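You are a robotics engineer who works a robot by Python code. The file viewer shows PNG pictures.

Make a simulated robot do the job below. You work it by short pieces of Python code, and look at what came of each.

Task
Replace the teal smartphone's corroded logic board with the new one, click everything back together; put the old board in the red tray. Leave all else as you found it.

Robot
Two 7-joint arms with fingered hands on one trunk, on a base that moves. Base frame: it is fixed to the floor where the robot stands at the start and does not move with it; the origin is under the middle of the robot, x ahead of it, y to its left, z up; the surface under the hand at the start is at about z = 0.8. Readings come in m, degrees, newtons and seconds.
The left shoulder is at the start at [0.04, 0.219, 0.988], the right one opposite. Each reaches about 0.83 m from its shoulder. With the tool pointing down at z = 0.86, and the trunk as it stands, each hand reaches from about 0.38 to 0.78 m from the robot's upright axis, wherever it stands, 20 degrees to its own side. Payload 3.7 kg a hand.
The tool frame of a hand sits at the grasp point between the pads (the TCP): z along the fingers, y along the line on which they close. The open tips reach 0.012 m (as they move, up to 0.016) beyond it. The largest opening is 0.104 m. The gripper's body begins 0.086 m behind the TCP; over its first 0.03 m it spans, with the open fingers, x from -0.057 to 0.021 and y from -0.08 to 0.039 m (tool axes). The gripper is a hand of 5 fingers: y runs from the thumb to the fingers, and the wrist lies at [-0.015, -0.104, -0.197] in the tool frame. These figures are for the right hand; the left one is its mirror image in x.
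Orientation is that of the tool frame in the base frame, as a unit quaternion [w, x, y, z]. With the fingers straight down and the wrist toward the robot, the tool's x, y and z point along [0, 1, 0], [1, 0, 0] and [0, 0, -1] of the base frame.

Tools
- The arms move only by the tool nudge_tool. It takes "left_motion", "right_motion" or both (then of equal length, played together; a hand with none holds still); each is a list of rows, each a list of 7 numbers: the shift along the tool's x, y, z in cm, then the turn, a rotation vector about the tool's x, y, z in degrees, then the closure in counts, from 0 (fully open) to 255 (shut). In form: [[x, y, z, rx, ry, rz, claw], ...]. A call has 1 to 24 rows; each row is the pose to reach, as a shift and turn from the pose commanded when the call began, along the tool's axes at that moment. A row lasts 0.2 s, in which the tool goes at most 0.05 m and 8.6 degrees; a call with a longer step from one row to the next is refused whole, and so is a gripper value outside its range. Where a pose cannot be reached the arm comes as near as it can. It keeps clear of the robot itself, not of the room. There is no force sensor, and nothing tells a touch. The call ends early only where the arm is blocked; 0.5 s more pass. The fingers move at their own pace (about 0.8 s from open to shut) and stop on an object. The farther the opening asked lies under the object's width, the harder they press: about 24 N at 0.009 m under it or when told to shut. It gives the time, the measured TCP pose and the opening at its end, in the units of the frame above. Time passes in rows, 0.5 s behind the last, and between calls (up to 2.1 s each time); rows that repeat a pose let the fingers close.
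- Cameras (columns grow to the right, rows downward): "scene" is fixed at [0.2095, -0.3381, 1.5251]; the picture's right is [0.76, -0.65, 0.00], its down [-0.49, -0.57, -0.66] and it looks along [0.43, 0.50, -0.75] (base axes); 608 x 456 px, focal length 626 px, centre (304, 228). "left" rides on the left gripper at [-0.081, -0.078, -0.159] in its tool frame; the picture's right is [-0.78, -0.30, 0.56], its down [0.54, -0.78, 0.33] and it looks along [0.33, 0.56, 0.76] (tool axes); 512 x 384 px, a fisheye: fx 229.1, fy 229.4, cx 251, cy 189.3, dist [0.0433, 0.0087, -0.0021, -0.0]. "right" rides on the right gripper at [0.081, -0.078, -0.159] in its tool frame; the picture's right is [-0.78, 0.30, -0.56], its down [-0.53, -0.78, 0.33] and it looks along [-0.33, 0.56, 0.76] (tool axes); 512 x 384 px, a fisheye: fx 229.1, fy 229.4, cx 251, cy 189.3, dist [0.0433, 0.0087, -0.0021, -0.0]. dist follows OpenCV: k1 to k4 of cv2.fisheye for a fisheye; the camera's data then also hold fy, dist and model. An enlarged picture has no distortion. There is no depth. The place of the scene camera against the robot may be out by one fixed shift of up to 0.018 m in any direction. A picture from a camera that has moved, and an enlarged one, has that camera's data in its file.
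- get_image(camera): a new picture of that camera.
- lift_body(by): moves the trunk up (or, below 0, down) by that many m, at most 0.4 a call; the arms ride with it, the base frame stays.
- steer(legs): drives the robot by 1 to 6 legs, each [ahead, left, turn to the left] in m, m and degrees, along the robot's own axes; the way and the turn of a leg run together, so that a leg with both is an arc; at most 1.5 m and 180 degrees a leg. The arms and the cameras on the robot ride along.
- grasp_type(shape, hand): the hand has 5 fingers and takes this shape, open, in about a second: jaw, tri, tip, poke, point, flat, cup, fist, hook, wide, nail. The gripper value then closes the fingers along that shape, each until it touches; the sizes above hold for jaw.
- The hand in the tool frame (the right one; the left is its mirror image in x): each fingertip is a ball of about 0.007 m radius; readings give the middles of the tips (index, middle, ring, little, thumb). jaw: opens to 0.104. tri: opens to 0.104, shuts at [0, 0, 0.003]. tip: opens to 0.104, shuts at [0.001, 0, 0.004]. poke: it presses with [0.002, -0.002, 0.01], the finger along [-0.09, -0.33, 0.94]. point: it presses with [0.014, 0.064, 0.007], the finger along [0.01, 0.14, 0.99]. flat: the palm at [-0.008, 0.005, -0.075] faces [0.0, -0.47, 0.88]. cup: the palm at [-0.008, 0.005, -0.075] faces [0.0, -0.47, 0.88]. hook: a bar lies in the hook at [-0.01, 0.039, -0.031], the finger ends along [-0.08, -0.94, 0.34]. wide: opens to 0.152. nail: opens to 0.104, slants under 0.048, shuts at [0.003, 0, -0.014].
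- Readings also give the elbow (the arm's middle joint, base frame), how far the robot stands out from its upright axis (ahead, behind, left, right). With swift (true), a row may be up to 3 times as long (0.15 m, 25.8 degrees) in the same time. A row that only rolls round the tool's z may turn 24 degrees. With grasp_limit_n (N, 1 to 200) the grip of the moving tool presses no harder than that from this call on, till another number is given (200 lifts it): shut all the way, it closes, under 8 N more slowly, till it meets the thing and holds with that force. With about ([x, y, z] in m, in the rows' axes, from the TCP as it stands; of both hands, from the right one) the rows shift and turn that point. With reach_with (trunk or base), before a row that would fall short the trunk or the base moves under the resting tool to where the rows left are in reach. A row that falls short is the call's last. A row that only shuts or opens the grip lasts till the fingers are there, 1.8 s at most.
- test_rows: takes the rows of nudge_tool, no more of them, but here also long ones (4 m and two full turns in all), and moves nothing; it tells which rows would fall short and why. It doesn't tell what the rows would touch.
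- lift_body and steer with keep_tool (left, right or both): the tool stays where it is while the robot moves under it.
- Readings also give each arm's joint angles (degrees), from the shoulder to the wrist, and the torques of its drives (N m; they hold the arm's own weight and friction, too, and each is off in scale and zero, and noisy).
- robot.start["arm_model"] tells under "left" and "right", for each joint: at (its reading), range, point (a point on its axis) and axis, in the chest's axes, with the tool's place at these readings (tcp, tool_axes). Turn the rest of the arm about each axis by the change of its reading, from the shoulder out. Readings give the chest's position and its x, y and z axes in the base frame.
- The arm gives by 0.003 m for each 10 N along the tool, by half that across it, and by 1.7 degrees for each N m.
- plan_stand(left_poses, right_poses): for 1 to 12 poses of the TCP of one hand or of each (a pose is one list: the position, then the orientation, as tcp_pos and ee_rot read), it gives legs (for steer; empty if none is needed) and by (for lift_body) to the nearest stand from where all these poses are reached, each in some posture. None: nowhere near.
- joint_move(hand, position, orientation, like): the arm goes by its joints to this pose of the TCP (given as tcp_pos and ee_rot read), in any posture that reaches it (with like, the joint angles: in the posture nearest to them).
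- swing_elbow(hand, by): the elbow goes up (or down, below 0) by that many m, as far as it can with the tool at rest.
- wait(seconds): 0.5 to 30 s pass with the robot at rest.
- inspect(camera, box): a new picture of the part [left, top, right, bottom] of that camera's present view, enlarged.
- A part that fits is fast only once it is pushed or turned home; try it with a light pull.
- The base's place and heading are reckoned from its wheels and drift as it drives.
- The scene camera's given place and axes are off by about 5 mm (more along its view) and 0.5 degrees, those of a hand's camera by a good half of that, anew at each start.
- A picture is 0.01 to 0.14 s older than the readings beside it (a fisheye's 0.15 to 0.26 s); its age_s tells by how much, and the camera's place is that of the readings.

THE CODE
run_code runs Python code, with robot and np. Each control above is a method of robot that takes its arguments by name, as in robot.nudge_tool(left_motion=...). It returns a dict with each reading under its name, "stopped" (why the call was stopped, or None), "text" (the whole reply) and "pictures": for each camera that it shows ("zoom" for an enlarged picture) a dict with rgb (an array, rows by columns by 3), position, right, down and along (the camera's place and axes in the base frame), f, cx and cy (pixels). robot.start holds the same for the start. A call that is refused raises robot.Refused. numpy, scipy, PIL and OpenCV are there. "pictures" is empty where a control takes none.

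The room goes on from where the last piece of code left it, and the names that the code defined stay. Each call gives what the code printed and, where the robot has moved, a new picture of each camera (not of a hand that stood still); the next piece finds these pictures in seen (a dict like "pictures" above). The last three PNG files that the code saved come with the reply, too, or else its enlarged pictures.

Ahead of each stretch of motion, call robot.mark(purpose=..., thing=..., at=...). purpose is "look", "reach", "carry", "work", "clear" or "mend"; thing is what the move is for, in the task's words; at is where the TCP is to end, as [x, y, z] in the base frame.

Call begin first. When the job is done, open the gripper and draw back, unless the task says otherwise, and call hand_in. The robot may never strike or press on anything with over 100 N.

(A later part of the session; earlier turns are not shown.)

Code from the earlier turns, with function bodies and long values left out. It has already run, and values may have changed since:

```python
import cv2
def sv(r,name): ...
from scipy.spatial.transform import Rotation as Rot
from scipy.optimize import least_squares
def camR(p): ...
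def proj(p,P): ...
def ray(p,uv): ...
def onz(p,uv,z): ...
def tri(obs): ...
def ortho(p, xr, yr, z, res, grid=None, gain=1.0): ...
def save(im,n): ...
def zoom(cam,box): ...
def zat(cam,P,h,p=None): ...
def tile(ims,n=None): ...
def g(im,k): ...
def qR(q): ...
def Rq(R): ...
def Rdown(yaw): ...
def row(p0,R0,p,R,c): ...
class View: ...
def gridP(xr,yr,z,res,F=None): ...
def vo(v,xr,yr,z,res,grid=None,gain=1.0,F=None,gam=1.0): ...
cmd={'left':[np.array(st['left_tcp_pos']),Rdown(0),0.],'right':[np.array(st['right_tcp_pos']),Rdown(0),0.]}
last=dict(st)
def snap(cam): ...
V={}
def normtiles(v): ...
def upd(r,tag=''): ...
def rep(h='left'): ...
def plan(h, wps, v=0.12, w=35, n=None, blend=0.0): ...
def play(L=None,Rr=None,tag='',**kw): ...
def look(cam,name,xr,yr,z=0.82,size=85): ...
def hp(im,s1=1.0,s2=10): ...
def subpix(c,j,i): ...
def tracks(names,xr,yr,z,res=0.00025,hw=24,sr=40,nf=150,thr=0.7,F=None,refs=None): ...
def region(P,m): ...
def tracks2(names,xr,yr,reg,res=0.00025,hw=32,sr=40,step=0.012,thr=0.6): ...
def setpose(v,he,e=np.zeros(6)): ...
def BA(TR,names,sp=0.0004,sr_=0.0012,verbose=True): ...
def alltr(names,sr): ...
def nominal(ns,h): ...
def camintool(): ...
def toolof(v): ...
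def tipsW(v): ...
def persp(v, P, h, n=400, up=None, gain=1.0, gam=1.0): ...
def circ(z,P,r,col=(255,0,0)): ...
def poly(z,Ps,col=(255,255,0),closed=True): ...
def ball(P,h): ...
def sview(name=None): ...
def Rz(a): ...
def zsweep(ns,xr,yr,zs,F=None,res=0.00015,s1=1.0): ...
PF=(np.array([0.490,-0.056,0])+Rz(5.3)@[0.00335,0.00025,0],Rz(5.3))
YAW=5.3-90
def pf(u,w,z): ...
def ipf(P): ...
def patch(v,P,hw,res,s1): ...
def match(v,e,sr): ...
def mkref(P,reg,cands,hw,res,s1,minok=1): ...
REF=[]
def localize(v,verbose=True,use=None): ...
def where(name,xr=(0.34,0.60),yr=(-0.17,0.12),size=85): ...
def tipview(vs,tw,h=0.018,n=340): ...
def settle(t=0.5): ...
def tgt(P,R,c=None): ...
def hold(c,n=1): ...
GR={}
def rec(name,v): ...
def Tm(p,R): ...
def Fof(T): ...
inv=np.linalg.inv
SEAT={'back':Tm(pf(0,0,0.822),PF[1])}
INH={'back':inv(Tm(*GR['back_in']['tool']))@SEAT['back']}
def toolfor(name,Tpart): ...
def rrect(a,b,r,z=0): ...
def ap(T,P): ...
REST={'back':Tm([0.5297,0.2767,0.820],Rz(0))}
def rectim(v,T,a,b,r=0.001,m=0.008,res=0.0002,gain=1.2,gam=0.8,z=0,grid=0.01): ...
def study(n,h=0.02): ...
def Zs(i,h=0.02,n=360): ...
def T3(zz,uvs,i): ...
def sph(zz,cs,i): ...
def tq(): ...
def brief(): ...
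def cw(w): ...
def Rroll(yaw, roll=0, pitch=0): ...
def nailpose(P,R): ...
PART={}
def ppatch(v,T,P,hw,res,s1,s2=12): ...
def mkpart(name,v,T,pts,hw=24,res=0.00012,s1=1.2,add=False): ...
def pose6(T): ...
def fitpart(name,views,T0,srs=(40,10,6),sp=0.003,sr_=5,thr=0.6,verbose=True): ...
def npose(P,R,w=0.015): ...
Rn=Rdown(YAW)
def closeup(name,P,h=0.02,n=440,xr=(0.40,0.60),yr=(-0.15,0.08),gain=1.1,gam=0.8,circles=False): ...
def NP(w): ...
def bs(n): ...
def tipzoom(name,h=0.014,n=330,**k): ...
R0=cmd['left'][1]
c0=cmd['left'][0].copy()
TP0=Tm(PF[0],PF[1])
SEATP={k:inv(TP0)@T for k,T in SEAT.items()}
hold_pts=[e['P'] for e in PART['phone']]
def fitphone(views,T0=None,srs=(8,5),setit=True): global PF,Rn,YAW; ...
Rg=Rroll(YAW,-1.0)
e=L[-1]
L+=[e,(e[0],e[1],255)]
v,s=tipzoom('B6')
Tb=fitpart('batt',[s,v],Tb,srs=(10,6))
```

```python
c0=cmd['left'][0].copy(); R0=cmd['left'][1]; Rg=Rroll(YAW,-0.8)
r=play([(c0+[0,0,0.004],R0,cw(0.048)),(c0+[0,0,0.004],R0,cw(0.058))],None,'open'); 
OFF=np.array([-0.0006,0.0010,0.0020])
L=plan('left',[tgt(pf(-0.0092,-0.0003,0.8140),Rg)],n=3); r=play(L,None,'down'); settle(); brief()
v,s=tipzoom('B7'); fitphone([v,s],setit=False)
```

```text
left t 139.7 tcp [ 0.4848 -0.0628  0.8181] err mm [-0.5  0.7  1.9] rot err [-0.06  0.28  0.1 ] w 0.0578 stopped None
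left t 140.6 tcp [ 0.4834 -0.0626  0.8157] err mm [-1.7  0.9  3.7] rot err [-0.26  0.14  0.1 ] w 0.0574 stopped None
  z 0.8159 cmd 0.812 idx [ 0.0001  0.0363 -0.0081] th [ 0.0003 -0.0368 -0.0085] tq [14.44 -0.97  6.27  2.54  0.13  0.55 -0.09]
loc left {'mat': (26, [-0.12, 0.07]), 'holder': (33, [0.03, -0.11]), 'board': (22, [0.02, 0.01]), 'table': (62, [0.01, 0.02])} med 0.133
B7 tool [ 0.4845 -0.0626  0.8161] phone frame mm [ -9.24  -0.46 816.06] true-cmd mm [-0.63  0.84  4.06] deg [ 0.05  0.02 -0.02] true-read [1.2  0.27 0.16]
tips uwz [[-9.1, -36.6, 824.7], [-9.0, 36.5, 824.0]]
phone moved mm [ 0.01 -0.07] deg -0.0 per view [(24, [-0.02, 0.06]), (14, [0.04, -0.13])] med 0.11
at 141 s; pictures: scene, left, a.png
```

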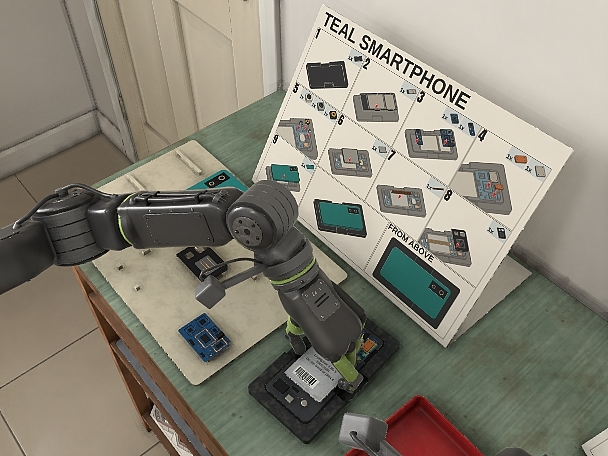

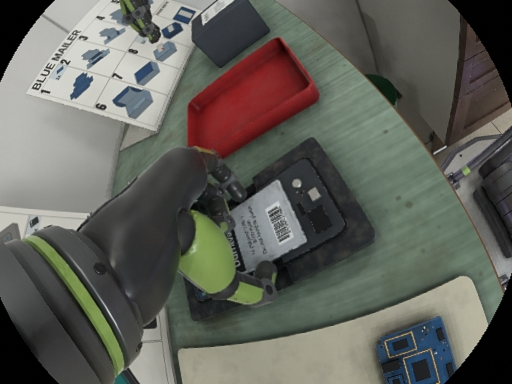

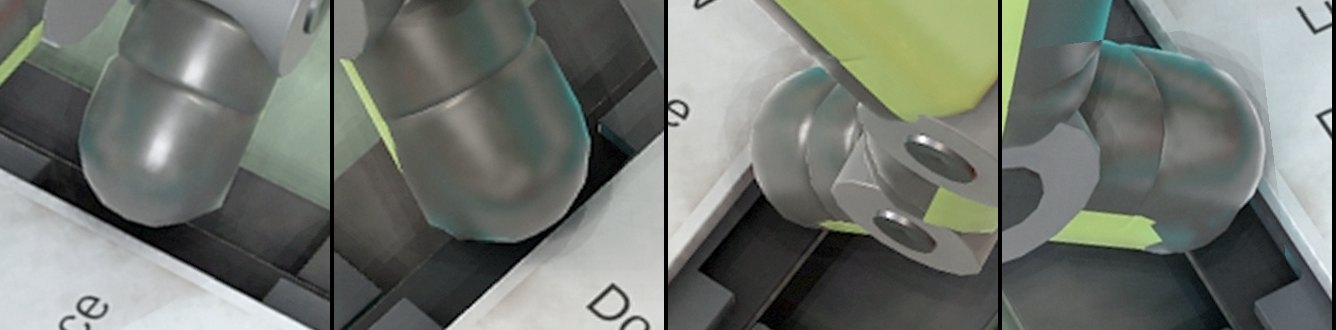

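```python
c0=cmd['left'][0].copy(); R0=cmd['left'][1]@Rot.from_euler('x',0.5,degrees=True).as_matrix(); c1=c0-[0,0,0.0008]
r=play([(c1,R0,cmd['left'][2]),(c1,R0,255)],None,'grip battery',grasp_limit_n=7); brief()
v,s=tipzoom('B8'); rec('batt_in',v); Tb=fitpart('batt',[s,v],Tb,srs=(10,6))
```

```text
left t 146.4 tcp [ 0.4852 -0.0592  0.8121] err mm [0.1 4.3 0.9] rot err [0.16 0.14 0.33] w 0.0156 stopped None
  z 0.8121 cmd 0.8112 idx [-0.0047  0.0024 -0.0157] th [-0.0015 -0.0309 -0.0124] tq [15.22 -4.36  8.08  3.81  0.89  2.32  0.08]
loc left {'mat': (25, [-0.08, 0.02]), 'holder': (30, [-0.0, -0.12]), 'board': (23, [0.02, -0.02]), 'table': (62, [0.02, 0.03])} med 0.118
B8 tool [ 0.4853 -0.0587  0.8124] phone frame mm [ -7.99   3.37 812.39] true-cmd mm [0.22 4.77 1.19] deg [0.17 0.09 0.21] true-read [0.14 0.5  0.29]
tips uwz [[-12.6, 1.0, 828.1], [-9.6, 34.3, 824.7]]
batt fit n [(6, 6), (7, 7)] med 0.01 delta mm/deg [ 0.15 -0.08 -0.01] [-0.16 -0.04  0.  ] 
   uwz [ -9.83  -0.47 818.22]  base [ 0.4839 -0.0627  0.8182]  rot(deg; base) [-0.12 -0.04  6.1 ]
at 160 s; pictures: scene, left, a.png
```

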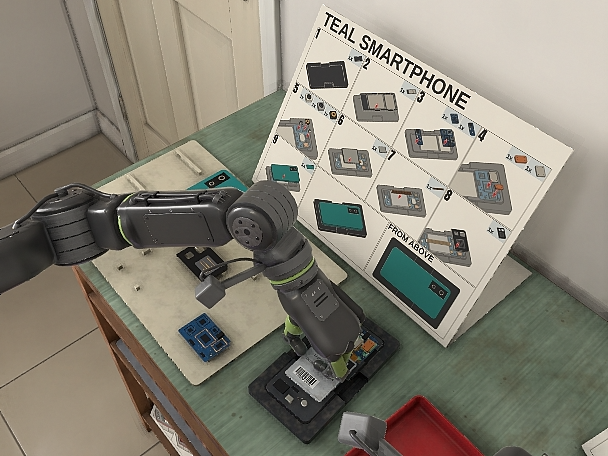

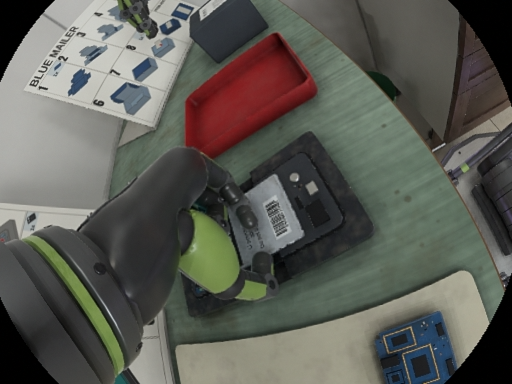

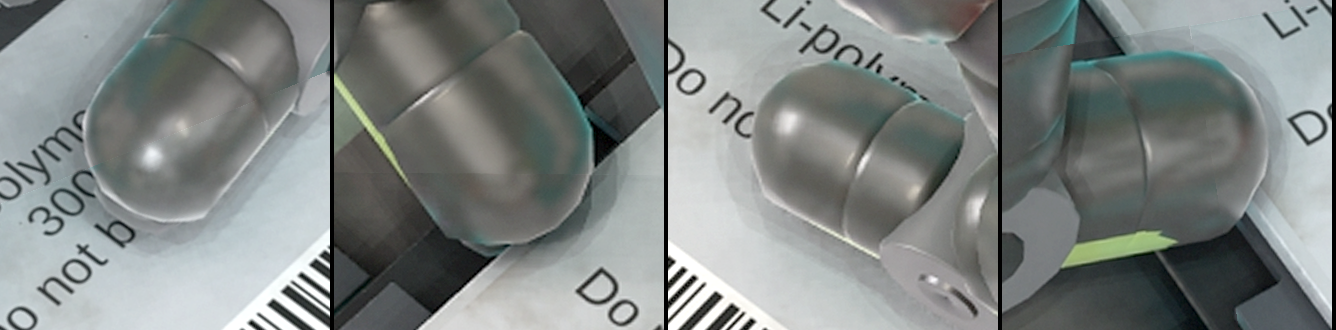

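```python
c0=cmd['left'][0].copy(); R0=cmd['left'][1]; Rg=Rroll(YAW,0.0)
OFF=np.array([-0.0006,0.0009,0.0020]); ROFF=np.array([0.1,0,0])
p1,R1,_=tgt(pf(-0.0092,-0.0003,0.8180),Rg); p2,R2,_=tgt(pf(-0.0092,-0.0003,0.8132),Rg); c=cw(0.0555)
r=play([(p1,R1,cw(0.045)),(p1,R1,c),(p1,R1,c),((p1+p2)/2,R2,c),(p2,R2,c)],None,'down'); settle(); brief()
v,s=tipzoom('B9'); fitphone([v,s],setit=False)
```

```text
left t 163.2 tcp [ 0.4844 -0.0634  0.8143] err mm [-0.7 -0.   3.1] rot err [-0.13  0.1  -0.15] w 0.0558 stopped None
  z 0.8142 cmd 0.8112 idx [-0.0002  0.0349 -0.0079] th [-0.0006 -0.0358 -0.0085] tq [14.23 -1.21  6.58  2.37  0.3   0.74 -0.04]
loc left {'mat': (22, [-0.08, -0.01]), 'holder': (32, [0.02, -0.17]), 'board': (23, [0.01, 0.01]), 'table': (48, [0.04, 0.05])} med 0.15
B9 tool [ 0.4843 -0.0625  0.8139] phone frame mm [ -9.45  -0.34 813.86] true-cmd mm [-0.85  0.84  2.66] deg [-0.01  0.04 -0.17] true-read [-0.13  0.86 -0.34]
tips uwz [[-9.8, -35.2, 821.8], [-9.9, 35.5, 822.3]]
phone moved mm [-0.   -0.18] deg -0.02 per view [(24, [0.01, 0.05]), (14, [0.04, -0.14])] med 0.14
at 164 s; pictures: scene, left, a.png
```

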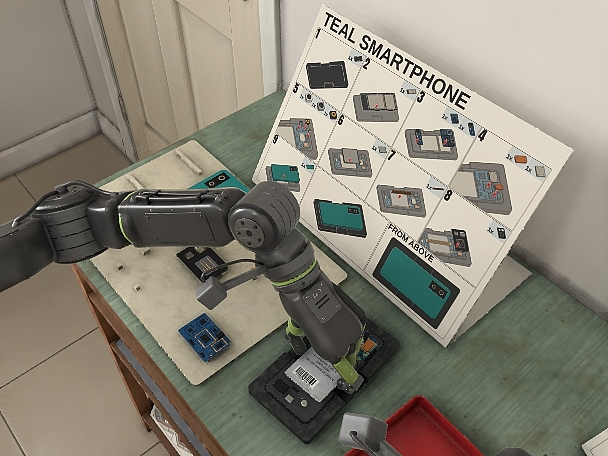

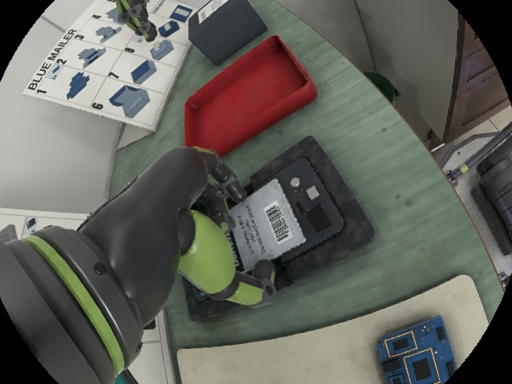

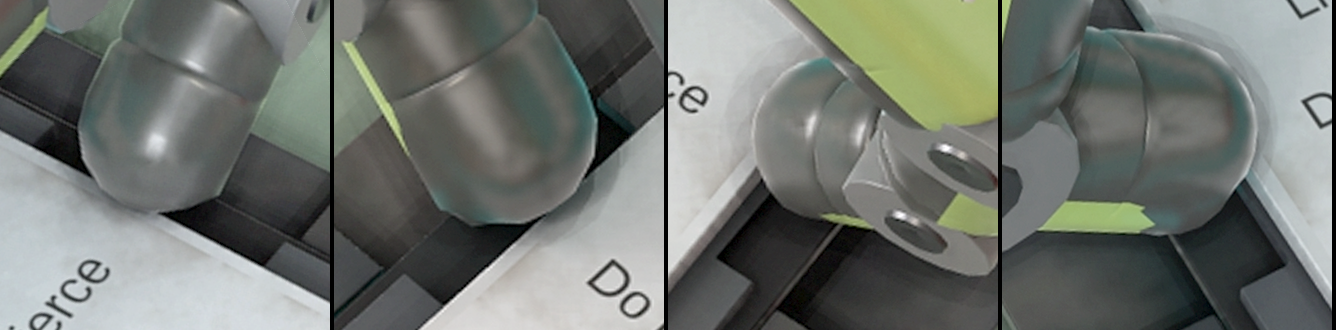

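```python
r=play(hold(255),None,'grip battery',grasp_limit_n=7); brief()
t=np.array(last['left_fingertips'])
if t[0,1]>0.031 and t[4,1]<-0.031:
    robot.mark(purpose='carry',thing='battery: lift it out',at=list(pf(-0.01,0,0.826)))
    c0=cmd['left'][0].copy(); R0=cmd['left'][1]
    r=play([(c0+[0,0,d],R0,255) for d in (0.002,0.005,0.009,0.012)],None,'lift battery'); brief()
    t=np.array(last['left_fingertips'])
if not(t[0,1]>0.028 and t[4,1]<-0.028):
    r=play(hold(cw(0.05)),None,'ease'); print('slipped')
settle(); brief()
v,s=closeup('B10',pf(-0.01,0,0.826),0.055,560); Tb=fitpart('batt',[s,v],Tm([0,0,0.010],np.eye(3))@Tb,srs=(22,10,6))
```

```text
left t 164.4 tcp [ 0.4842 -0.0636  0.8143] err mm [-0.9 -0.2  3.1] rot err [-0.13  0.1  -0.15] w 0.054 stopped None
  z 0.8143 cmd 0.8112 idx [-0.0004  0.0315 -0.0085] th [-0.0001 -0.0351 -0.0109] tq [14.86 -1.44  6.89  2.58  0.29  0.74 -0.06]
left t 165.7 tcp [ 0.4859 -0.0632  0.8247] err mm [0.8 0.2 1.5] rot err [-0.13  0.1  -0.15] w 0.0539 stopped None
  z 0.8247 cmd 0.8232 idx [ 0.0001  0.033  -0.0098] th [-0.0009 -0.0345 -0.0107] tq [15.84 -0.88  7.97  2.77  0.32  0.79 -0.07]
  z 0.8245 cmd 0.8232 idx [ 0.0001  0.033  -0.0098] th [-0.0009 -0.0345 -0.0107] tq [15.77 -0.68  8.14  3.03  0.4   0.86 -0.01]
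loc left {'mat': (27, [-0.1, 0.03]), 'holder': (31, [0.0, -0.23]), 'board': (28, [-0.01, 0.04]), 'table': (62, [0.02, 0.02])} med 0.144
B10 tool [ 0.4851 -0.062   0.8245] phone frame mm [ -8.6    0.07 824.51] true-cmd mm [-0.04  1.33  1.31] deg [-0.08  0.13 -0.19] true-read [-0.72  1.15  0.01]
tips uwz [[-8.6, -32.9, 834.4], [-9.4, 34.6, 835.1]]
batt fit n [(9, 9), (9, 9)] med 0.044 delta mm/deg [ 0.45  0.51 -0.28] [ 0.18 -7.89  0.6 ] 
   uwz [ -9.38   0.03 827.94]  base [ 0.4843 -0.0622  0.8279]  rot(deg; base) [ 0.48 -7.91  6.71]
at 166 s; pictures: scene, left, a.png
```

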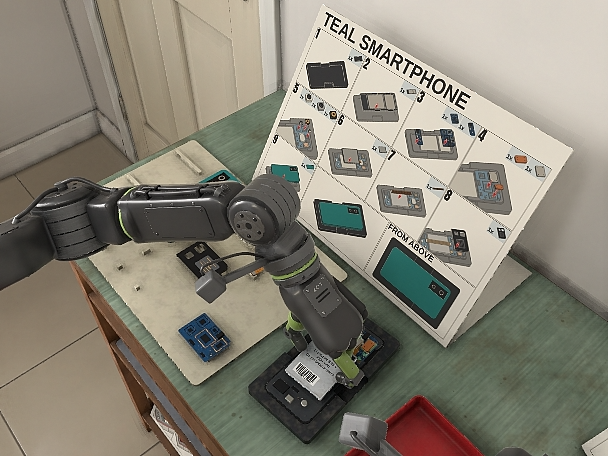

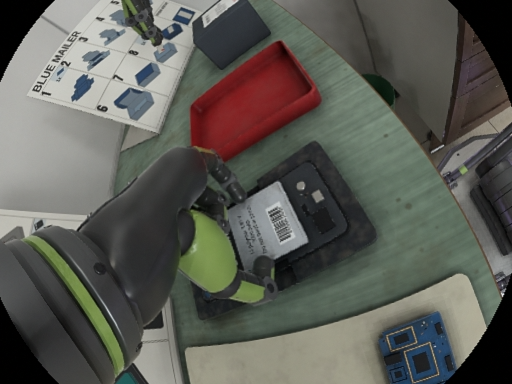

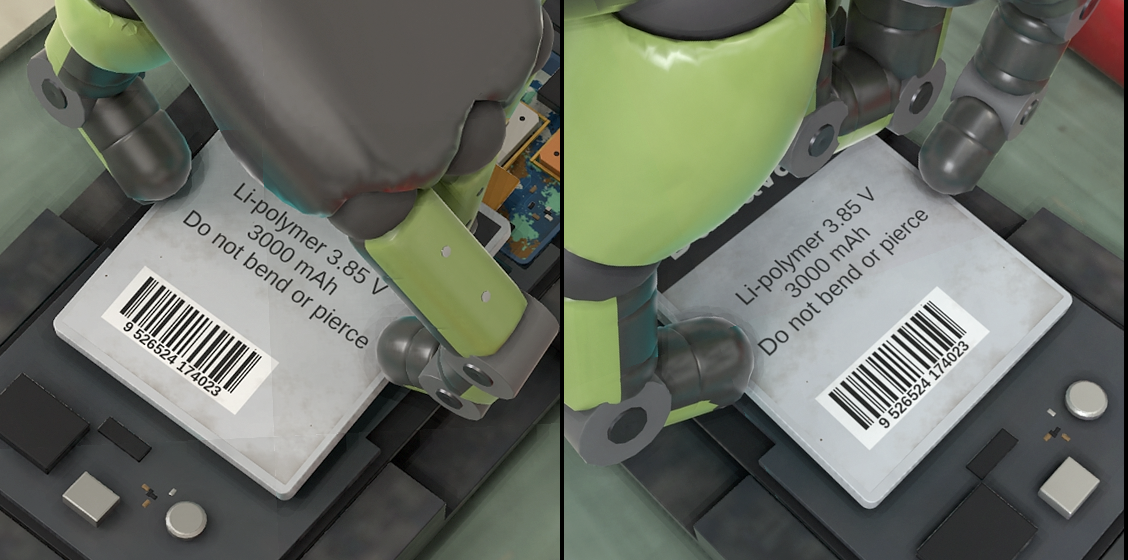

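```python
INH['batt']=inv(Tm(*toolof(v)))@Tb
REST['batt']=Tm([0.569,0.180,0.8176],Rz(0))
p,R=toolfor('batt',REST['batt']); OFF=np.array([-0.001,0.0,0.0026]); ROFF=np.array([0.15,-0.1,0])
robot.mark(purpose='carry',thing='battery to its rails on the mat',at=list(p))
c0=cmd['left'][0]
r=play(plan('left',[(c0+[0,0,0.010],None,None),tgt(p+[0,0,0.016],R),tgt(p+[0,0,0.007],R)],v=0.10,blend=0.2),None,'carry battery'); settle(); brief()
v=where('B11',(0.42,0.61),(0.0,0.23)); s=sview('B11s'); s.area((0.53,0.61),(0.14,0.22),0.825,60); s.area((0.39,0.60),(-0.12,0.0),0.817,45); normtiles(s)
Tb=fitpart('batt',[s,v],Tm(*toolof(v))@INH['batt'],srs=(16,8,6))
save(tile([persp(q,[0.569,0.18,0.82],0.06,480,gain=1.0,gam=0.9)['rgb'] for q in (s,v)]),'a.png')
```

```text
left t 170.2 tcp [0.5692 0.1811 0.8189] err mm [-1.1  1.1  0.4] rot err [ 0.16 -0.02  0.1 ] w 0.0539 stopped None
  z 0.8186 cmd 0.8185 idx [ 0.0001  0.033  -0.0098] th [-0.0009 -0.0345 -0.0107] tq [18.49  0.47  6.15  3.37  0.88  0.19 -0.08]
loc left {'mat': (92, [-0.0, -0.01]), 'holder': (18, [-0.1, -0.73]), 'board': (46, [-0.04, 0.06]), 'table': (49, [0.0, -0.0])} med 0.154
B11 tool [0.5688 0.1806 0.8192] phone frame mm [100.45 232.44 819.2 ] true-cmd mm [-1.52  0.59  0.7 ] deg [0.2  0.01 0.11] true-read [-0.72 -0.49  0.6 ]
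batt fit n [(8, 8), (9, 9)] med 0.034 delta mm/deg [-0.05  0.13 -0.15] [ 0.11 -5.82  0.08] 
   uwz [100.12 232.57 822.56]  base [0.5684 0.1807 0.8226]  rot(deg; base) [ 0.16 -5.71  0.19]
at 171 s; pictures: scene, left, a.png
```

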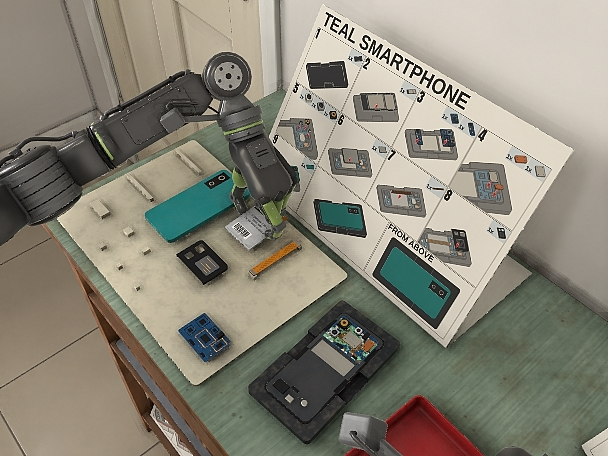

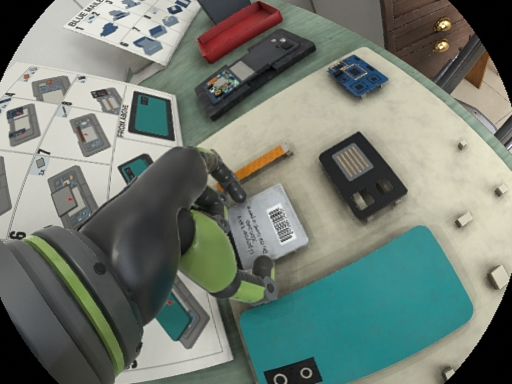

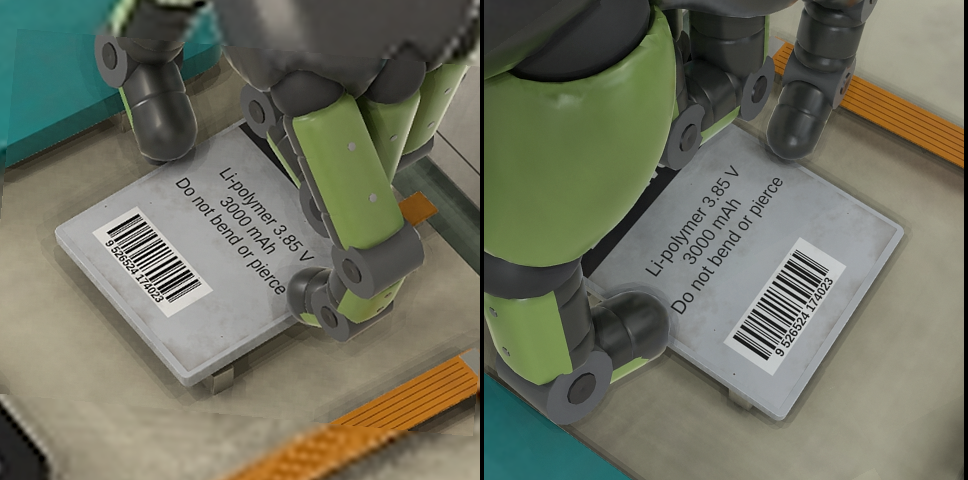

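```python
c0=cmd['left'][0].copy(); R0=cmd['left'][1]
L=plan('left',[(c0+[0.0004,-0.0005,-0.0055],None,None)],v=0.015); e=L[-1]; L+=[e,(e[0]+[0,0,0.0015],e[1],cw(0.059)),(e[0]+[0,0,0.006],e[1],cw(0.059)),(e[0]+[0,0,0.016],e[1],cw(0.059))]
s0=V['B11s']
r=play(L,None,'set battery'); brief()
v=where('B12',(0.42,0.61),(0.0,0.23)); s=sview('B12s'); s.area((0.53,0.61),(0.14,0.22),0.82,60); normtiles(s)
REST['batt']=fitpart('batt',[s,v],REST['batt'],srs=(16,8,6))
fitphone([s0])
save(tile([vo(s0,(0.045,0.075),(-0.035,0.035),z,0.00007,0.005,1.2,PF,0.7) for z in (0.8199,)]+[vo(s0,(0.032,0.075),(-0.035,0.035),0.8177,0.00007,0.005,1.2,PF,0.7)],1),'a.png')
```

```text
left t 172.5 tcp [0.5707 0.1809 0.8301] err mm [-0.   1.4  1.1] rot err [ 0.17 -0.02  0.22] w 0.0589 stopped None
  z 0.8301 cmd 0.829 idx [ 0.0004  0.0363 -0.0063] th [ 0.0003 -0.0368 -0.0071] tq [18.09  0.28  5.98  3.    0.7   0.18  0.01]
loc left {'mat': (97, [0.0, 0.0]), 'holder': (18, [-0.03, -0.73]), 'board': (49, [-0.06, 0.06]), 'table': (38, [-0.01, -0.01])} med 0.187
B12 tool [0.5698 0.1797 0.8296] phone frame mm [101.35 231.41 829.59] true-cmd mm [-0.92  0.16  0.6 ] deg [ 0.18 -0.07  0.2 ] true-read [-0.92 -1.22 -0.51]
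batt fit n [(10, 10), (13, 13)] med 0.039 delta mm/deg [ 0.65 -0.89 -0.79] [0.05 0.05 0.17] 
   uwz [101.15 230.85 816.81]  base [0.5697 0.1791 0.8168]  rot(deg; base) [0.05 0.05 0.17]
phone moved mm [-0.07 -0.13] deg -0.05 per view [(20, [-0.02, 0.01])] med 0.15
at 172 s; pictures: scene, left, a.png
```

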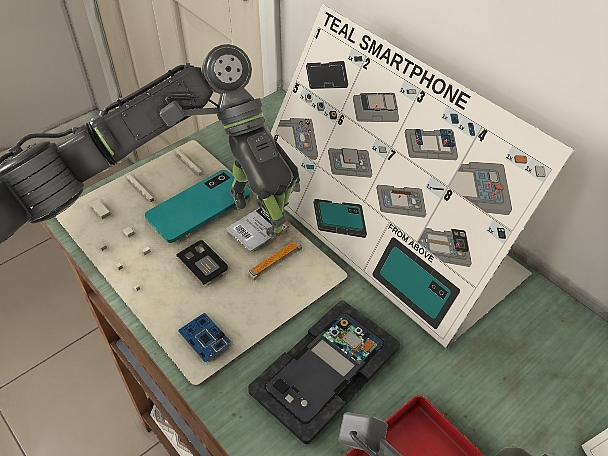

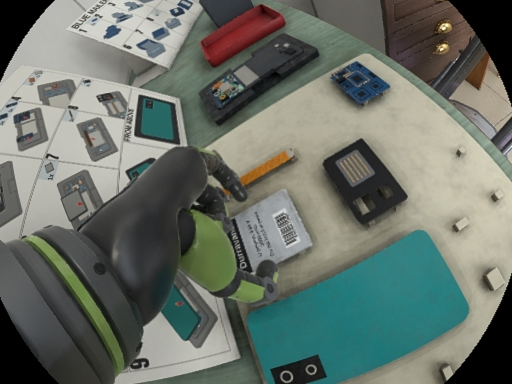

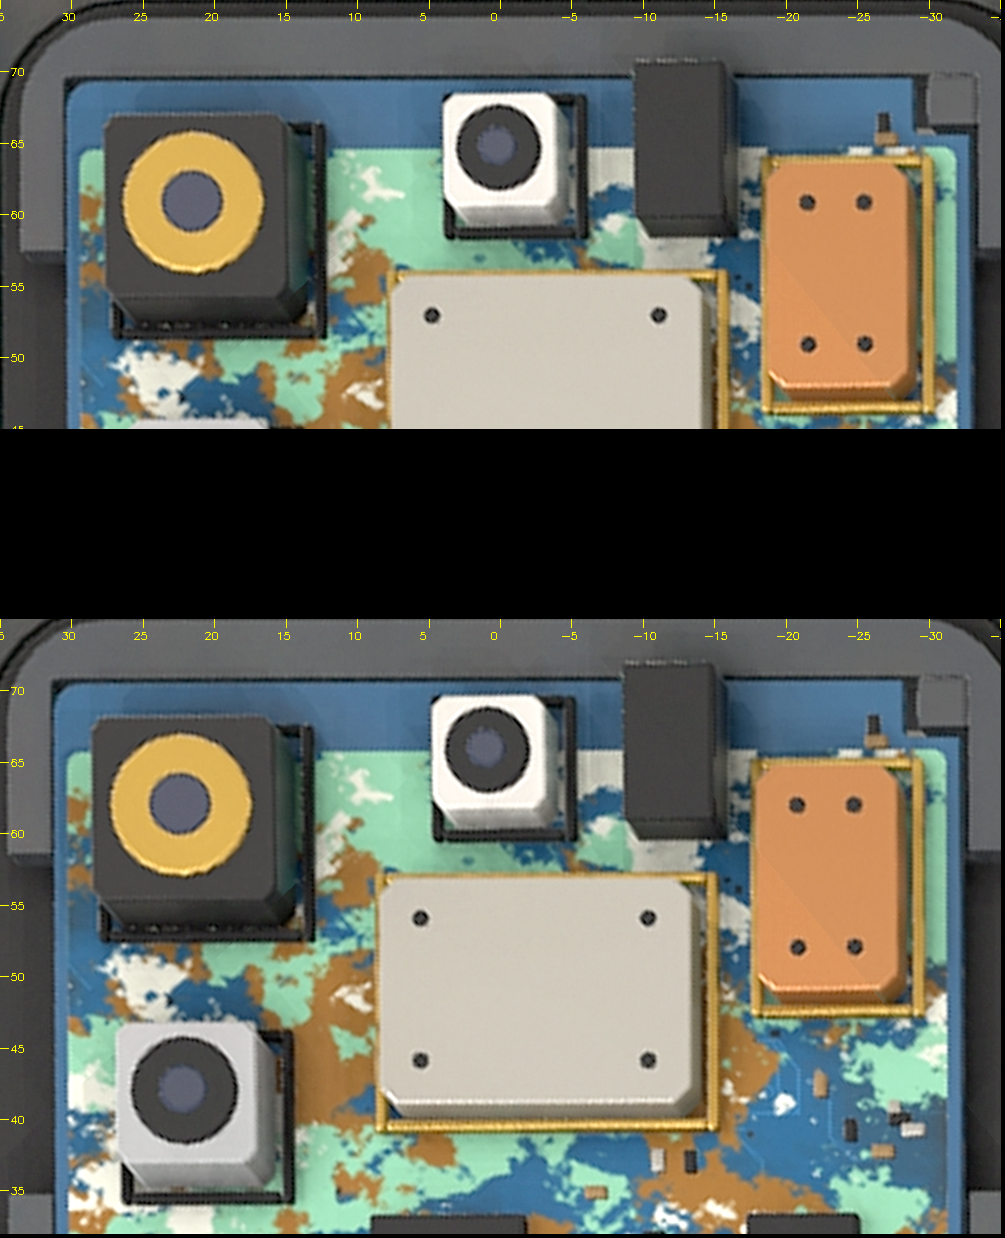

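```python
DIM={'camA':(0.0126,0.0126,0.0044),'camB':(0.0097,0.0097,0.0037),'camC':(0.0082,0.0082,0.003),'shA':(0.0158,0.0218,0.0022),'shB':(0.0159,0.0099,0.0022)}
for k,q in {'camA':(0.0607,0.0215,0.8199),'camB':(0.0413,0.02155,0.8192),'camC':(0.0653,0.0005,0.8185),'shA':(0.04915,-0.0024,0.8177),'shB':(0.0571,-0.0228,0.8177)}.items():
    SEATP[k]=Tm(q,np.eye(3)); SEAT[k]=Tm(*PF)@SEATP[k]
def box(z,T,dim,col=(255,0,0),bottom=True):
    a,b,h=dim; q=np.array([[a/2,b/2,0],[-a/2,b/2,0],[-a/2,-b/2,0],[a/2,-b/2,0]]); poly(z,ap(T,q),col)
    if bottom: poly(z,ap(T,q-[0,0,h]),(0,200,255))
def boxview(views,T,dim,h=None,n=400,gain=1.2,gam=0.7,draw=True):
    out=[]
    for q in views:
        z=persp(q,T[:3,3]-[0,0,dim[2]/2],h or max(dim[:2])*0.5+0.007,n,gain=gain,gam=gam)
        if draw: box(z,T,dim)
        out.append(z['rgb'])
    return tile(out)
def NP(w): return np.array([-0.0033+0.002*min(w,0.046)/0.046,0,-0.0072])
def nailat(v,w=0.012): p,R=toolof(v); return p+R@NP(w)
Pn=pf(0.0406,0.02155,0.8168); Rg=Rroll(YAW,2.0)
robot.mark(purpose='reach',thing='silver camera on the old board',at=list(npose(Pn,Rg)))
OFF=np.array([-0.0006,0.0,0.0022]); ROFF=np.array([0.1,0,-0.1]); c0=cmd['left'][0].copy()
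r=play(plan('left',[(c0+[0,0,0.008],None,cw(0.052)),tgt(npose(Pn+[0,0,0.03],Rg),Rg,cw(0.0105)),tgt(npose(Pn+[0,0,0.007],Rg),Rg)],v=0.14,blend=0.2),None,'to camB'); settle(); brief()
v,s=closeup('CB1',Pn+[0,0,0.005],0.022,480,circles=True); print('nail',np.round(ipf(nailat(v))*1000,2))
save(np.concatenate([boxview([s0],SEAT[k],DIM[k],n=260) for k in DIM],1),'b.png')
```

```text
left t 175.3 tcp [ 0.5334 -0.0342  0.8162] err mm [-1.5  0.9  1.8] rot err [ 0.04  0.23 -0.08] w 0.0118 stopped None
  z 0.8165 cmd 0.8144 idx [-0.0027  0.0133 -0.0148] th [-0.0024 -0.0131 -0.0154] tq [17.36 -0.02  7.61  3.27  0.41  0.73 -0.11]
loc left {'mat': (64, [-0.01, 0.01]), 'holder': (27, [-0.02, -0.15]), 'board': (43, [0.0, 0.02]), 'table': (76, [0.01, 0.01])} med 0.117
CB1 tool [ 0.5335 -0.0336  0.8166] phone frame mm [ 42.58  23.42 816.62] true-cmd mm [-1.44  1.54  2.21] deg [ 0.08  0.12 -0.25] true-read [0.15 0.75 0.12]
tips uwz [[39.9, 9.6, 831.0], [40.2, 36.0, 832.5]]
nail [ 39.81  23.18 823.82]
at 176 s; pictures: scene, left, a.png, b.png
```

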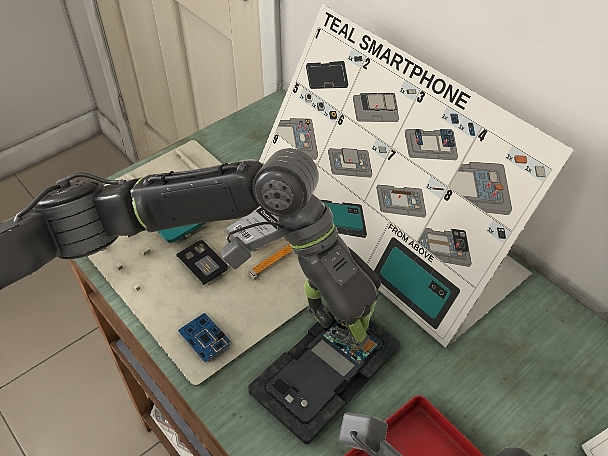

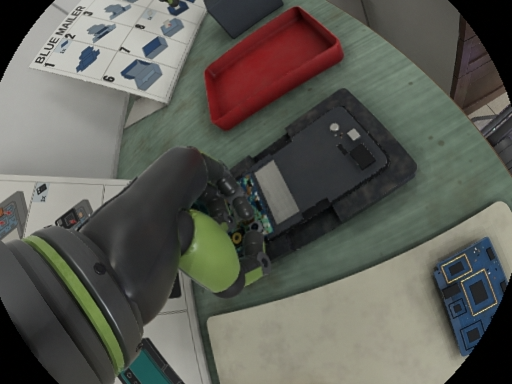

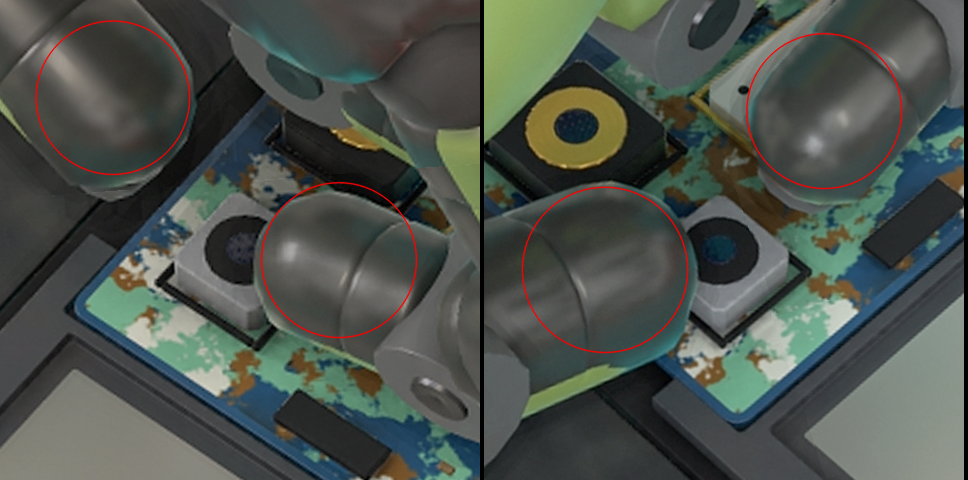

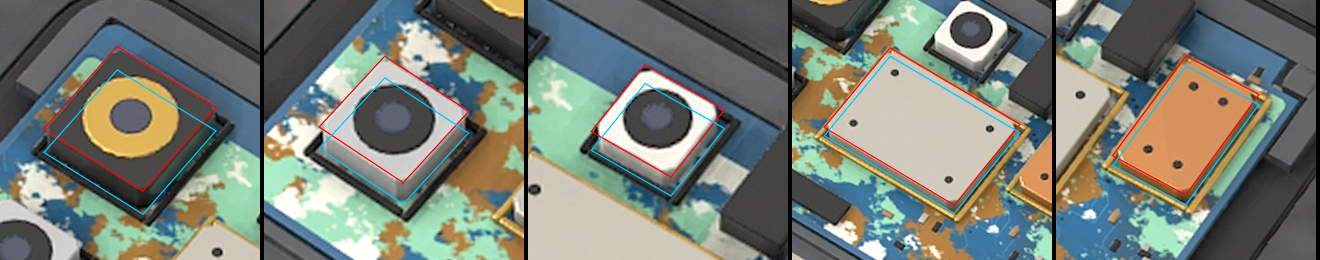

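```python
def NP(w): return np.array([-0.0042+0.002*min(w,0.046)/0.046,0,-0.0072])
def godown(v,P,w=0.012,n=4,close=True,limit=8,tag=''):
    d=np.array(P)-nailat(v,w); c0=cmd['left'][0].copy()
    L=plan('left',[(c0+d*[1,1,0.35],None,None),(c0+d,None,None)],n=n); e=L[-1]
    if close: L+=[e,(e[0],e[1],255)]
    return play(L,None,tag,grasp_limit_n=limit)
def gap(): t=np.array(last['left_fingertips']); return t[0,1]-t[4,1]
def lift(ds=(0.0015,0.004,0.008,0.011)):
    c0=cmd['left'][0].copy(); R0=cmd['left'][1]; return play([(c0+[0,0,d],R0,255) for d in ds],None,'lift')
r=godown(v,pf(0.0408,0.02155,0.8168)); brief(); print('gap',gap())
v,s=closeup('CB2',SEAT['camB'][:3,3],0.016,420,gain=1.3,gam=0.7); print('nail',np.round(ipf(nailat(v))*1000,2)); rec('camB_in',v)
```

```text
left t 177.9 tcp [ 0.5374 -0.0368  0.8091] err mm [ 0.5 -0.3  1.7] rot err [-0.19  0.11 -0.2 ] w 0.0067 stopped None
  z 0.8091 cmd 0.8074 idx [-0.004   0.0085 -0.0136] th [-0.0027 -0.0115 -0.0155] tq [14.79 -0.01  6.64  2.95  0.16  0.26 -0.04]
gap 0.02
loc left {'mat': (65, [-0.03, 0.04]), 'holder': (26, [-0.02, -0.15]), 'board': (37, [0.01, 0.03]), 'table': (75, [0.02, -0.0])} med 0.126
CB2 tool [ 0.5363 -0.0361  0.8099] phone frame mm [ 45.19  20.62 809.94] true-cmd mm [-0.59  0.45  2.56] deg [-0.06  0.06 -0.29] true-read [-1.05  0.74  0.84]
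tips uwz [[41.2, 11.7, 823.3], [42.6, 31.6, 825.8]]
nail [ 41.52  20.4  817.14]
at 178 s; pictures: scene, left, a.png
```

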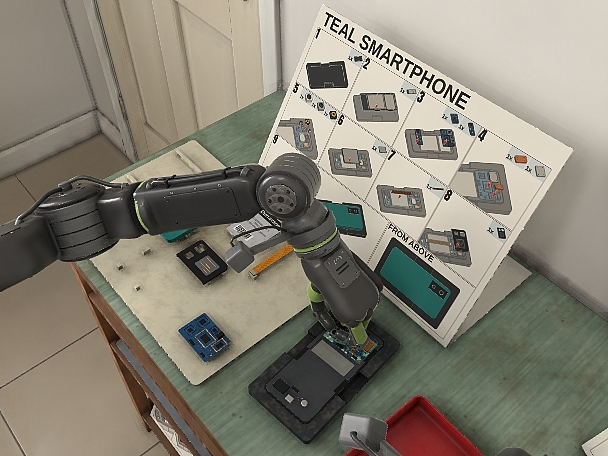

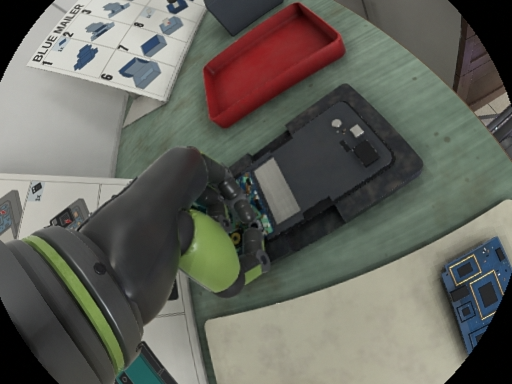

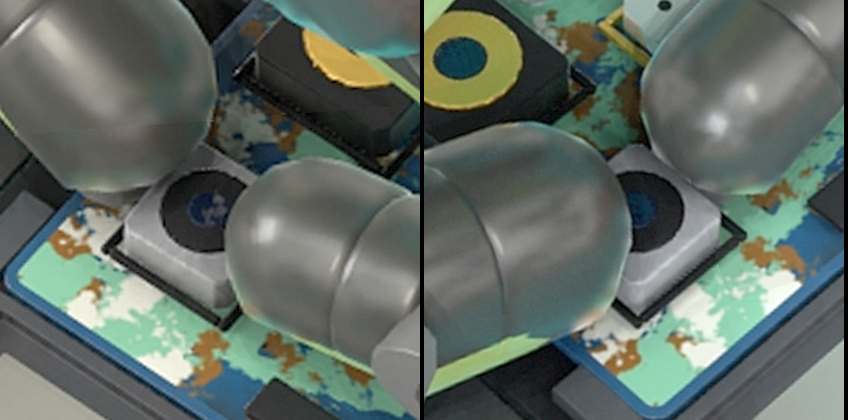

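```python
robot.mark(purpose='work',thing='silver camera: pull it off the old board',at=list(cmd['left'][0]+[0,0,0.011]))
r=lift(); brief(); print('gap',gap())
if gap()<0.016: play(hold(cw(0.011)),None,'ease')
settle()
v,s=closeup('CB3',SEAT['camB'][:3,3]+[0,0,0.006],0.022,460,gain=1.3,gam=0.7)
```

```text
left t 179.8 tcp [ 0.5361 -0.0354  0.8178] err mm [-0.8  1.1 -0.6] rot err [-0.07  0.12 -0.2 ] w 0.0058 stopped None
  z 0.8178 cmd 0.8184 idx [-0.004   0.0085 -0.0136] th [-0.0027 -0.0115 -0.0155] tq [16.84 -0.08  7.5   3.45  0.48  0.67  0.02]
gap 0.02
loc left {'mat': (64, [0.01, -0.0]), 'holder': (28, [0.01, -0.15]), 'board': (43, [0.01, 0.02]), 'table': (75, [0.0, 0.01])} med 0.128
CB3 tool [ 0.5367 -0.0353  0.8192] phone frame mm [ 45.6   21.35 819.24] true-cmd mm [-0.27  1.22  0.85] deg [ 0.07  0.13 -0.26] true-read [0.57 0.11 1.54]
tips uwz [[41.6, 12.4, 832.5], [43.0, 32.3, 835.1]]
at 180 s; pictures: scene, left, a.png
```

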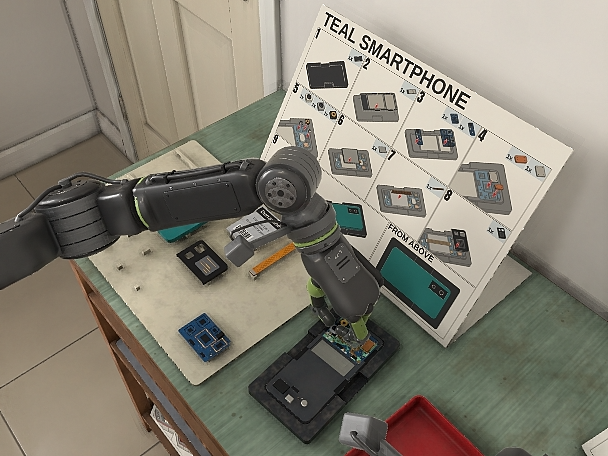

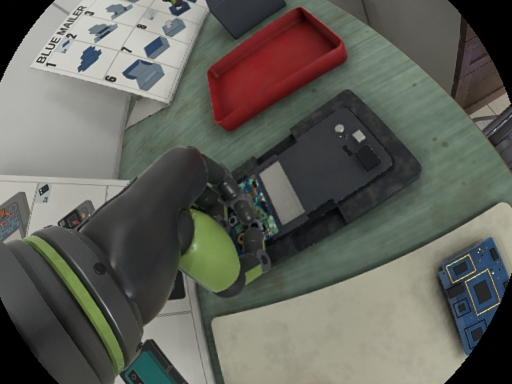

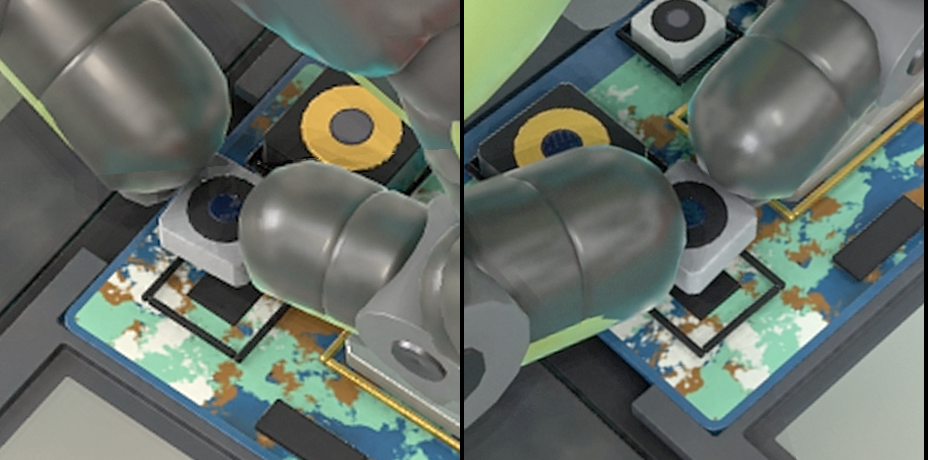

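```python
def circle_pts(c,r,n=24): 
    a=np.linspace(0,2*np.pi,n,endpoint=False); return [(np.array([c[0]+r*np.cos(t),c[1]+r*np.sin(t),c[2]]),np.array([-np.sin(t),np.cos(t),0]),None) for t in a]
def boxedges(dim,ch,ztop=0,step=0.0008,bottom=True):
    a,b,h=dim; E=[]
    for nrm,half,ln in (((1,0),a/2,b),((-1,0),a/2,b),((0,1),b/2,a),((0,-1),b/2,a)):
        n3=np.array([*nrm,0.]); t3=np.array([-nrm[1],nrm[0],0.])
        for q in np.arange(-ln/2+ch+0.0003,ln/2-ch-0.0002,step):
            E.append((n3*half+t3*q+[0,0,ztop],t3,('top',n3)))
            if bottom: E.append((n3*half+t3*q+[0,0,-h],t3,('bot',n3)))
    return E
MOD={'camB':circle_pts((0,0,0),0.0037)+boxedges(DIM['camB'],0.001,-0.0001),
     'camA':circle_pts((0,0,0),0.00495,32)+circle_pts((0,0,0),0.0021,12)+boxedges(DIM['camA'],0.001,-0.0001),
     'camC':circle_pts((0,0,0),0.00295)+boxedges(DIM['camC'],0.001,-0.0001),
     'shA':sum([circle_pts((i*0.00495,j*0.00795,0),0.00055,8) for i in(-1,1) for j in(-1,1)],[])+boxedges(DIM['shA'],0.0015),
     'shB':sum([circle_pts((i*0.00495,j*0.002,0),0.00055,8) for i in(-1,1) for j in(-1,1)],[])+boxedges(DIM['shB'],0.0015)}
def fingers(v):
    p,R=toolof(v); t=np.array(v.rd['left_fingertips']); out=[]
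    for i,sg,r in((0,1,0.0074),(4,-1,0.0082)):
        c=t[i]+[-0.0006,0,0]
        for k in np.arange(0,0.03,0.003): out.append((p+R@(c+k*np.array([0.15,0.93*sg,-0.33])),r))
        out.append((p+R@(c+np.array([-0.0005,-0.002*sg,0.0055])),0.0036))
    return out
def edgefit(name,views,T0,occ=(),srs=(0.0012,0.0006,0.00035,0.00025),sp=0.002,sr_=(3,3,5),verbose=True,gth=2.0):
    sig=np.concatenate([np.ones(3)*sp,np.radians(sr_)]); mk=lambda x:T0@Tm(x[:3],Rot.from_rotvec(x[3:]).as_matrix()); x=np.zeros(6)
    h=np.linalg.norm(DIM[name][:2])/2+0.005; n=int(2*h/0.00005); Z=[persp(v,T0[:3,3],h,n,gam=0.6) for v in views]
    I=[cv2.GaussianBlur(z['rgb'].astype(np.float32),(0,0),1.5) for z in Z]
    for sr in srs:
        T=mk(x); ob=[]
        for k,(z,im) in enumerate(zip(Z,I)):
            cam=z['position']
            for P,t,f in MOD[name]:
                X=ap(T,P); d=cam-X; L=np.linalg.norm(d); d/=L; wt=1.0
                if f:
                    face=(T[:3,:3]@f[1])@d
                    if f[0]=='bot' and face<0.25: continue
                    if f[0]=='top' and face>0: wt=0.4
                    if f[0]=='bot': wt=0.4
                if any((c-X)@d>-r*0.5 and np.linalg.norm(np.cross(c-X,d))<r for c,r in occ): continue
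                u=proj(z,X); tu=proj(z,X+T[:3,:3]@t*1e-4)-u; tu/=np.linalg.norm(tu); nu=np.array([-tu[1],tu[0]]); m=int(sr/0.00005)+2
                q=u+np.arange(-m,m+1)[:,None,None]*nu+np.arange(-3,4)[None,:,None]*tu
                pr=cv2.remap(im,q[...,0].astype(np.float32),q[...,1].astype(np.float32),cv2.INTER_LINEAR).mean(1); gr=np.linalg.norm(pr[2:]-pr[:-2],axis=1)/2
                gw=gr*(1-0.4*(np.arange(-m+1,m)/m)**2); j=int(np.argmax(gw))
                if gr[j]<gth or j in(0,len(gr)-1): continue
                dj=0.5*(gr[j-1]-gr[j+1])/min(gr[j-1]-2*gr[j]+gr[j+1],-1e-6); ob.append((k,P,u+(j-m+1+np.clip(dj,-1,1))*nu,nu,wt))
        if len(ob)<6: print('edgefit: too few'); return T
        K=np.array([o[0] for o in ob]);Ps=np.array([o[1] for o in ob]);U=np.array([o[2] for o in ob]);N=np.array([o[3] for o in ob]);w0=np.array([o[4] for o in ob]); w=w0.copy()
        def rs(x):
            X=ap(mk(x),Ps); r=np.zeros(len(K))
            for k,z in enumerate(Z): i=K==k; r[i]=((proj(z,X[i])-U[i])*N[i]).sum(1)*0.00005
            return r
        for sc in (sr,sr/2,max(sr/4,0.0001)):
            x=least_squares(lambda x:np.concatenate([rs(x)*np.sqrt(w)/0.00015,x/sig]),x,x_scale=1e-3).x; r=np.abs(rs(x)); w=w0/(1+(r/sc)**2)**2
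    T=mk(x)
    if verbose: print(name,'edges',[(int((r[K==k]<0.00012).sum()),int((K==k).sum())) for k in range(len(Z))],'delta',np.round(x[:3]*1000,2),np.round(np.degrees(x[3:]),2),'\n  ',pose6(T))
    return T
def modview(name,views,T,n=380,gain=1.2,gam=0.7):
    out=[]
    for q in views:
        z=persp(q,T[:3,3]-[0,0,DIM[name][2]/2],max(DIM[name][:2])*0.6+0.005,n,gain=gain,gam=gam)
        for P,t,f in MOD[name]:
            if f and f[0]=='bot' and (T[:3,:3]@f[1])@(q.p-T[:3,3])<0: continue
            u=proj(z,ap(T,P)); cv2.circle(z['rgb'],(int(u[0]*16),int(u[1]*16)),14,(255,0,0) if not(f and f[0]=='bot') else (0,220,255),-1,cv2.LINE_AA,4)
        out.append(z['rgb'])
    return tile(out)
for k in DIM: edgefit(k,[V['B11s']],SEAT[k],srs=(0.0004,0.00025),sp=0.0002,sr_=(0.1,0.1,2))
INH['camB']=inv(Tm(*GR['camB_in']['tool']))@SEAT['camB']
Tc=edgefit('camB',[s,v],Tm(*toolof(v))@INH['camB'],fingers(v))
save(modview('camB',[s,v],Tc),'a.png')
```

```text
camA edges [(87, 121)] delta [ 0.07 -0.03  0.02] [-0.01  0.01  0.39] 
   uwz [ 60.77  21.47 819.92]  base [ 0.5518 -0.0336  0.8199]  rot(deg; base) [-0.01  0.01  6.46]
camB edges [(53, 70)] delta [-0.03 -0.04 -0.02] [ 0.   -0.01  0.77] 
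   uwz [ 41.27  21.51 819.18]  base [ 0.5323 -0.0356  0.8192]  rot(deg; base) [ 0.   -0.01  6.83]
camC edges [(38, 69)] delta [0.09 0.04 0.06] [-0.    0.    0.39] 
   uwz [ 65.39   0.54 818.56]  base [ 0.5585 -0.0539  0.8186]  rot(deg; base) [-0.    0.    6.45]
shA edges [(119, 141)] delta [-0.1   0.   -0.04] [-0.   -0.01  0.19] 
   uwz [ 49.05  -2.4  817.66]  base [ 0.5426 -0.0585  0.8177]  rot(deg; base) [-0.   -0.01  6.25]
shB edges [(67, 81)] delta [-0.07  0.01 -0.03] [-0.   -0.01  0.31] 
   uwz [ 57.03 -22.79 817.67]  base [ 0.5527 -0.078   0.8177]  rot(deg; base) [ 0.   -0.01  6.37]
camB edges [(32, 42), (23, 31)] delta [-0.3  -0.12 -0.2 ] [-1.27 -1.21  3.95] 
   uwz [ 41.41  22.14 828.3 ]  base [ 0.5324 -0.0349  0.8283]  rot(deg; base) [-1.08 -1.22 10.04]
at 180 s; pictures: a.png
```

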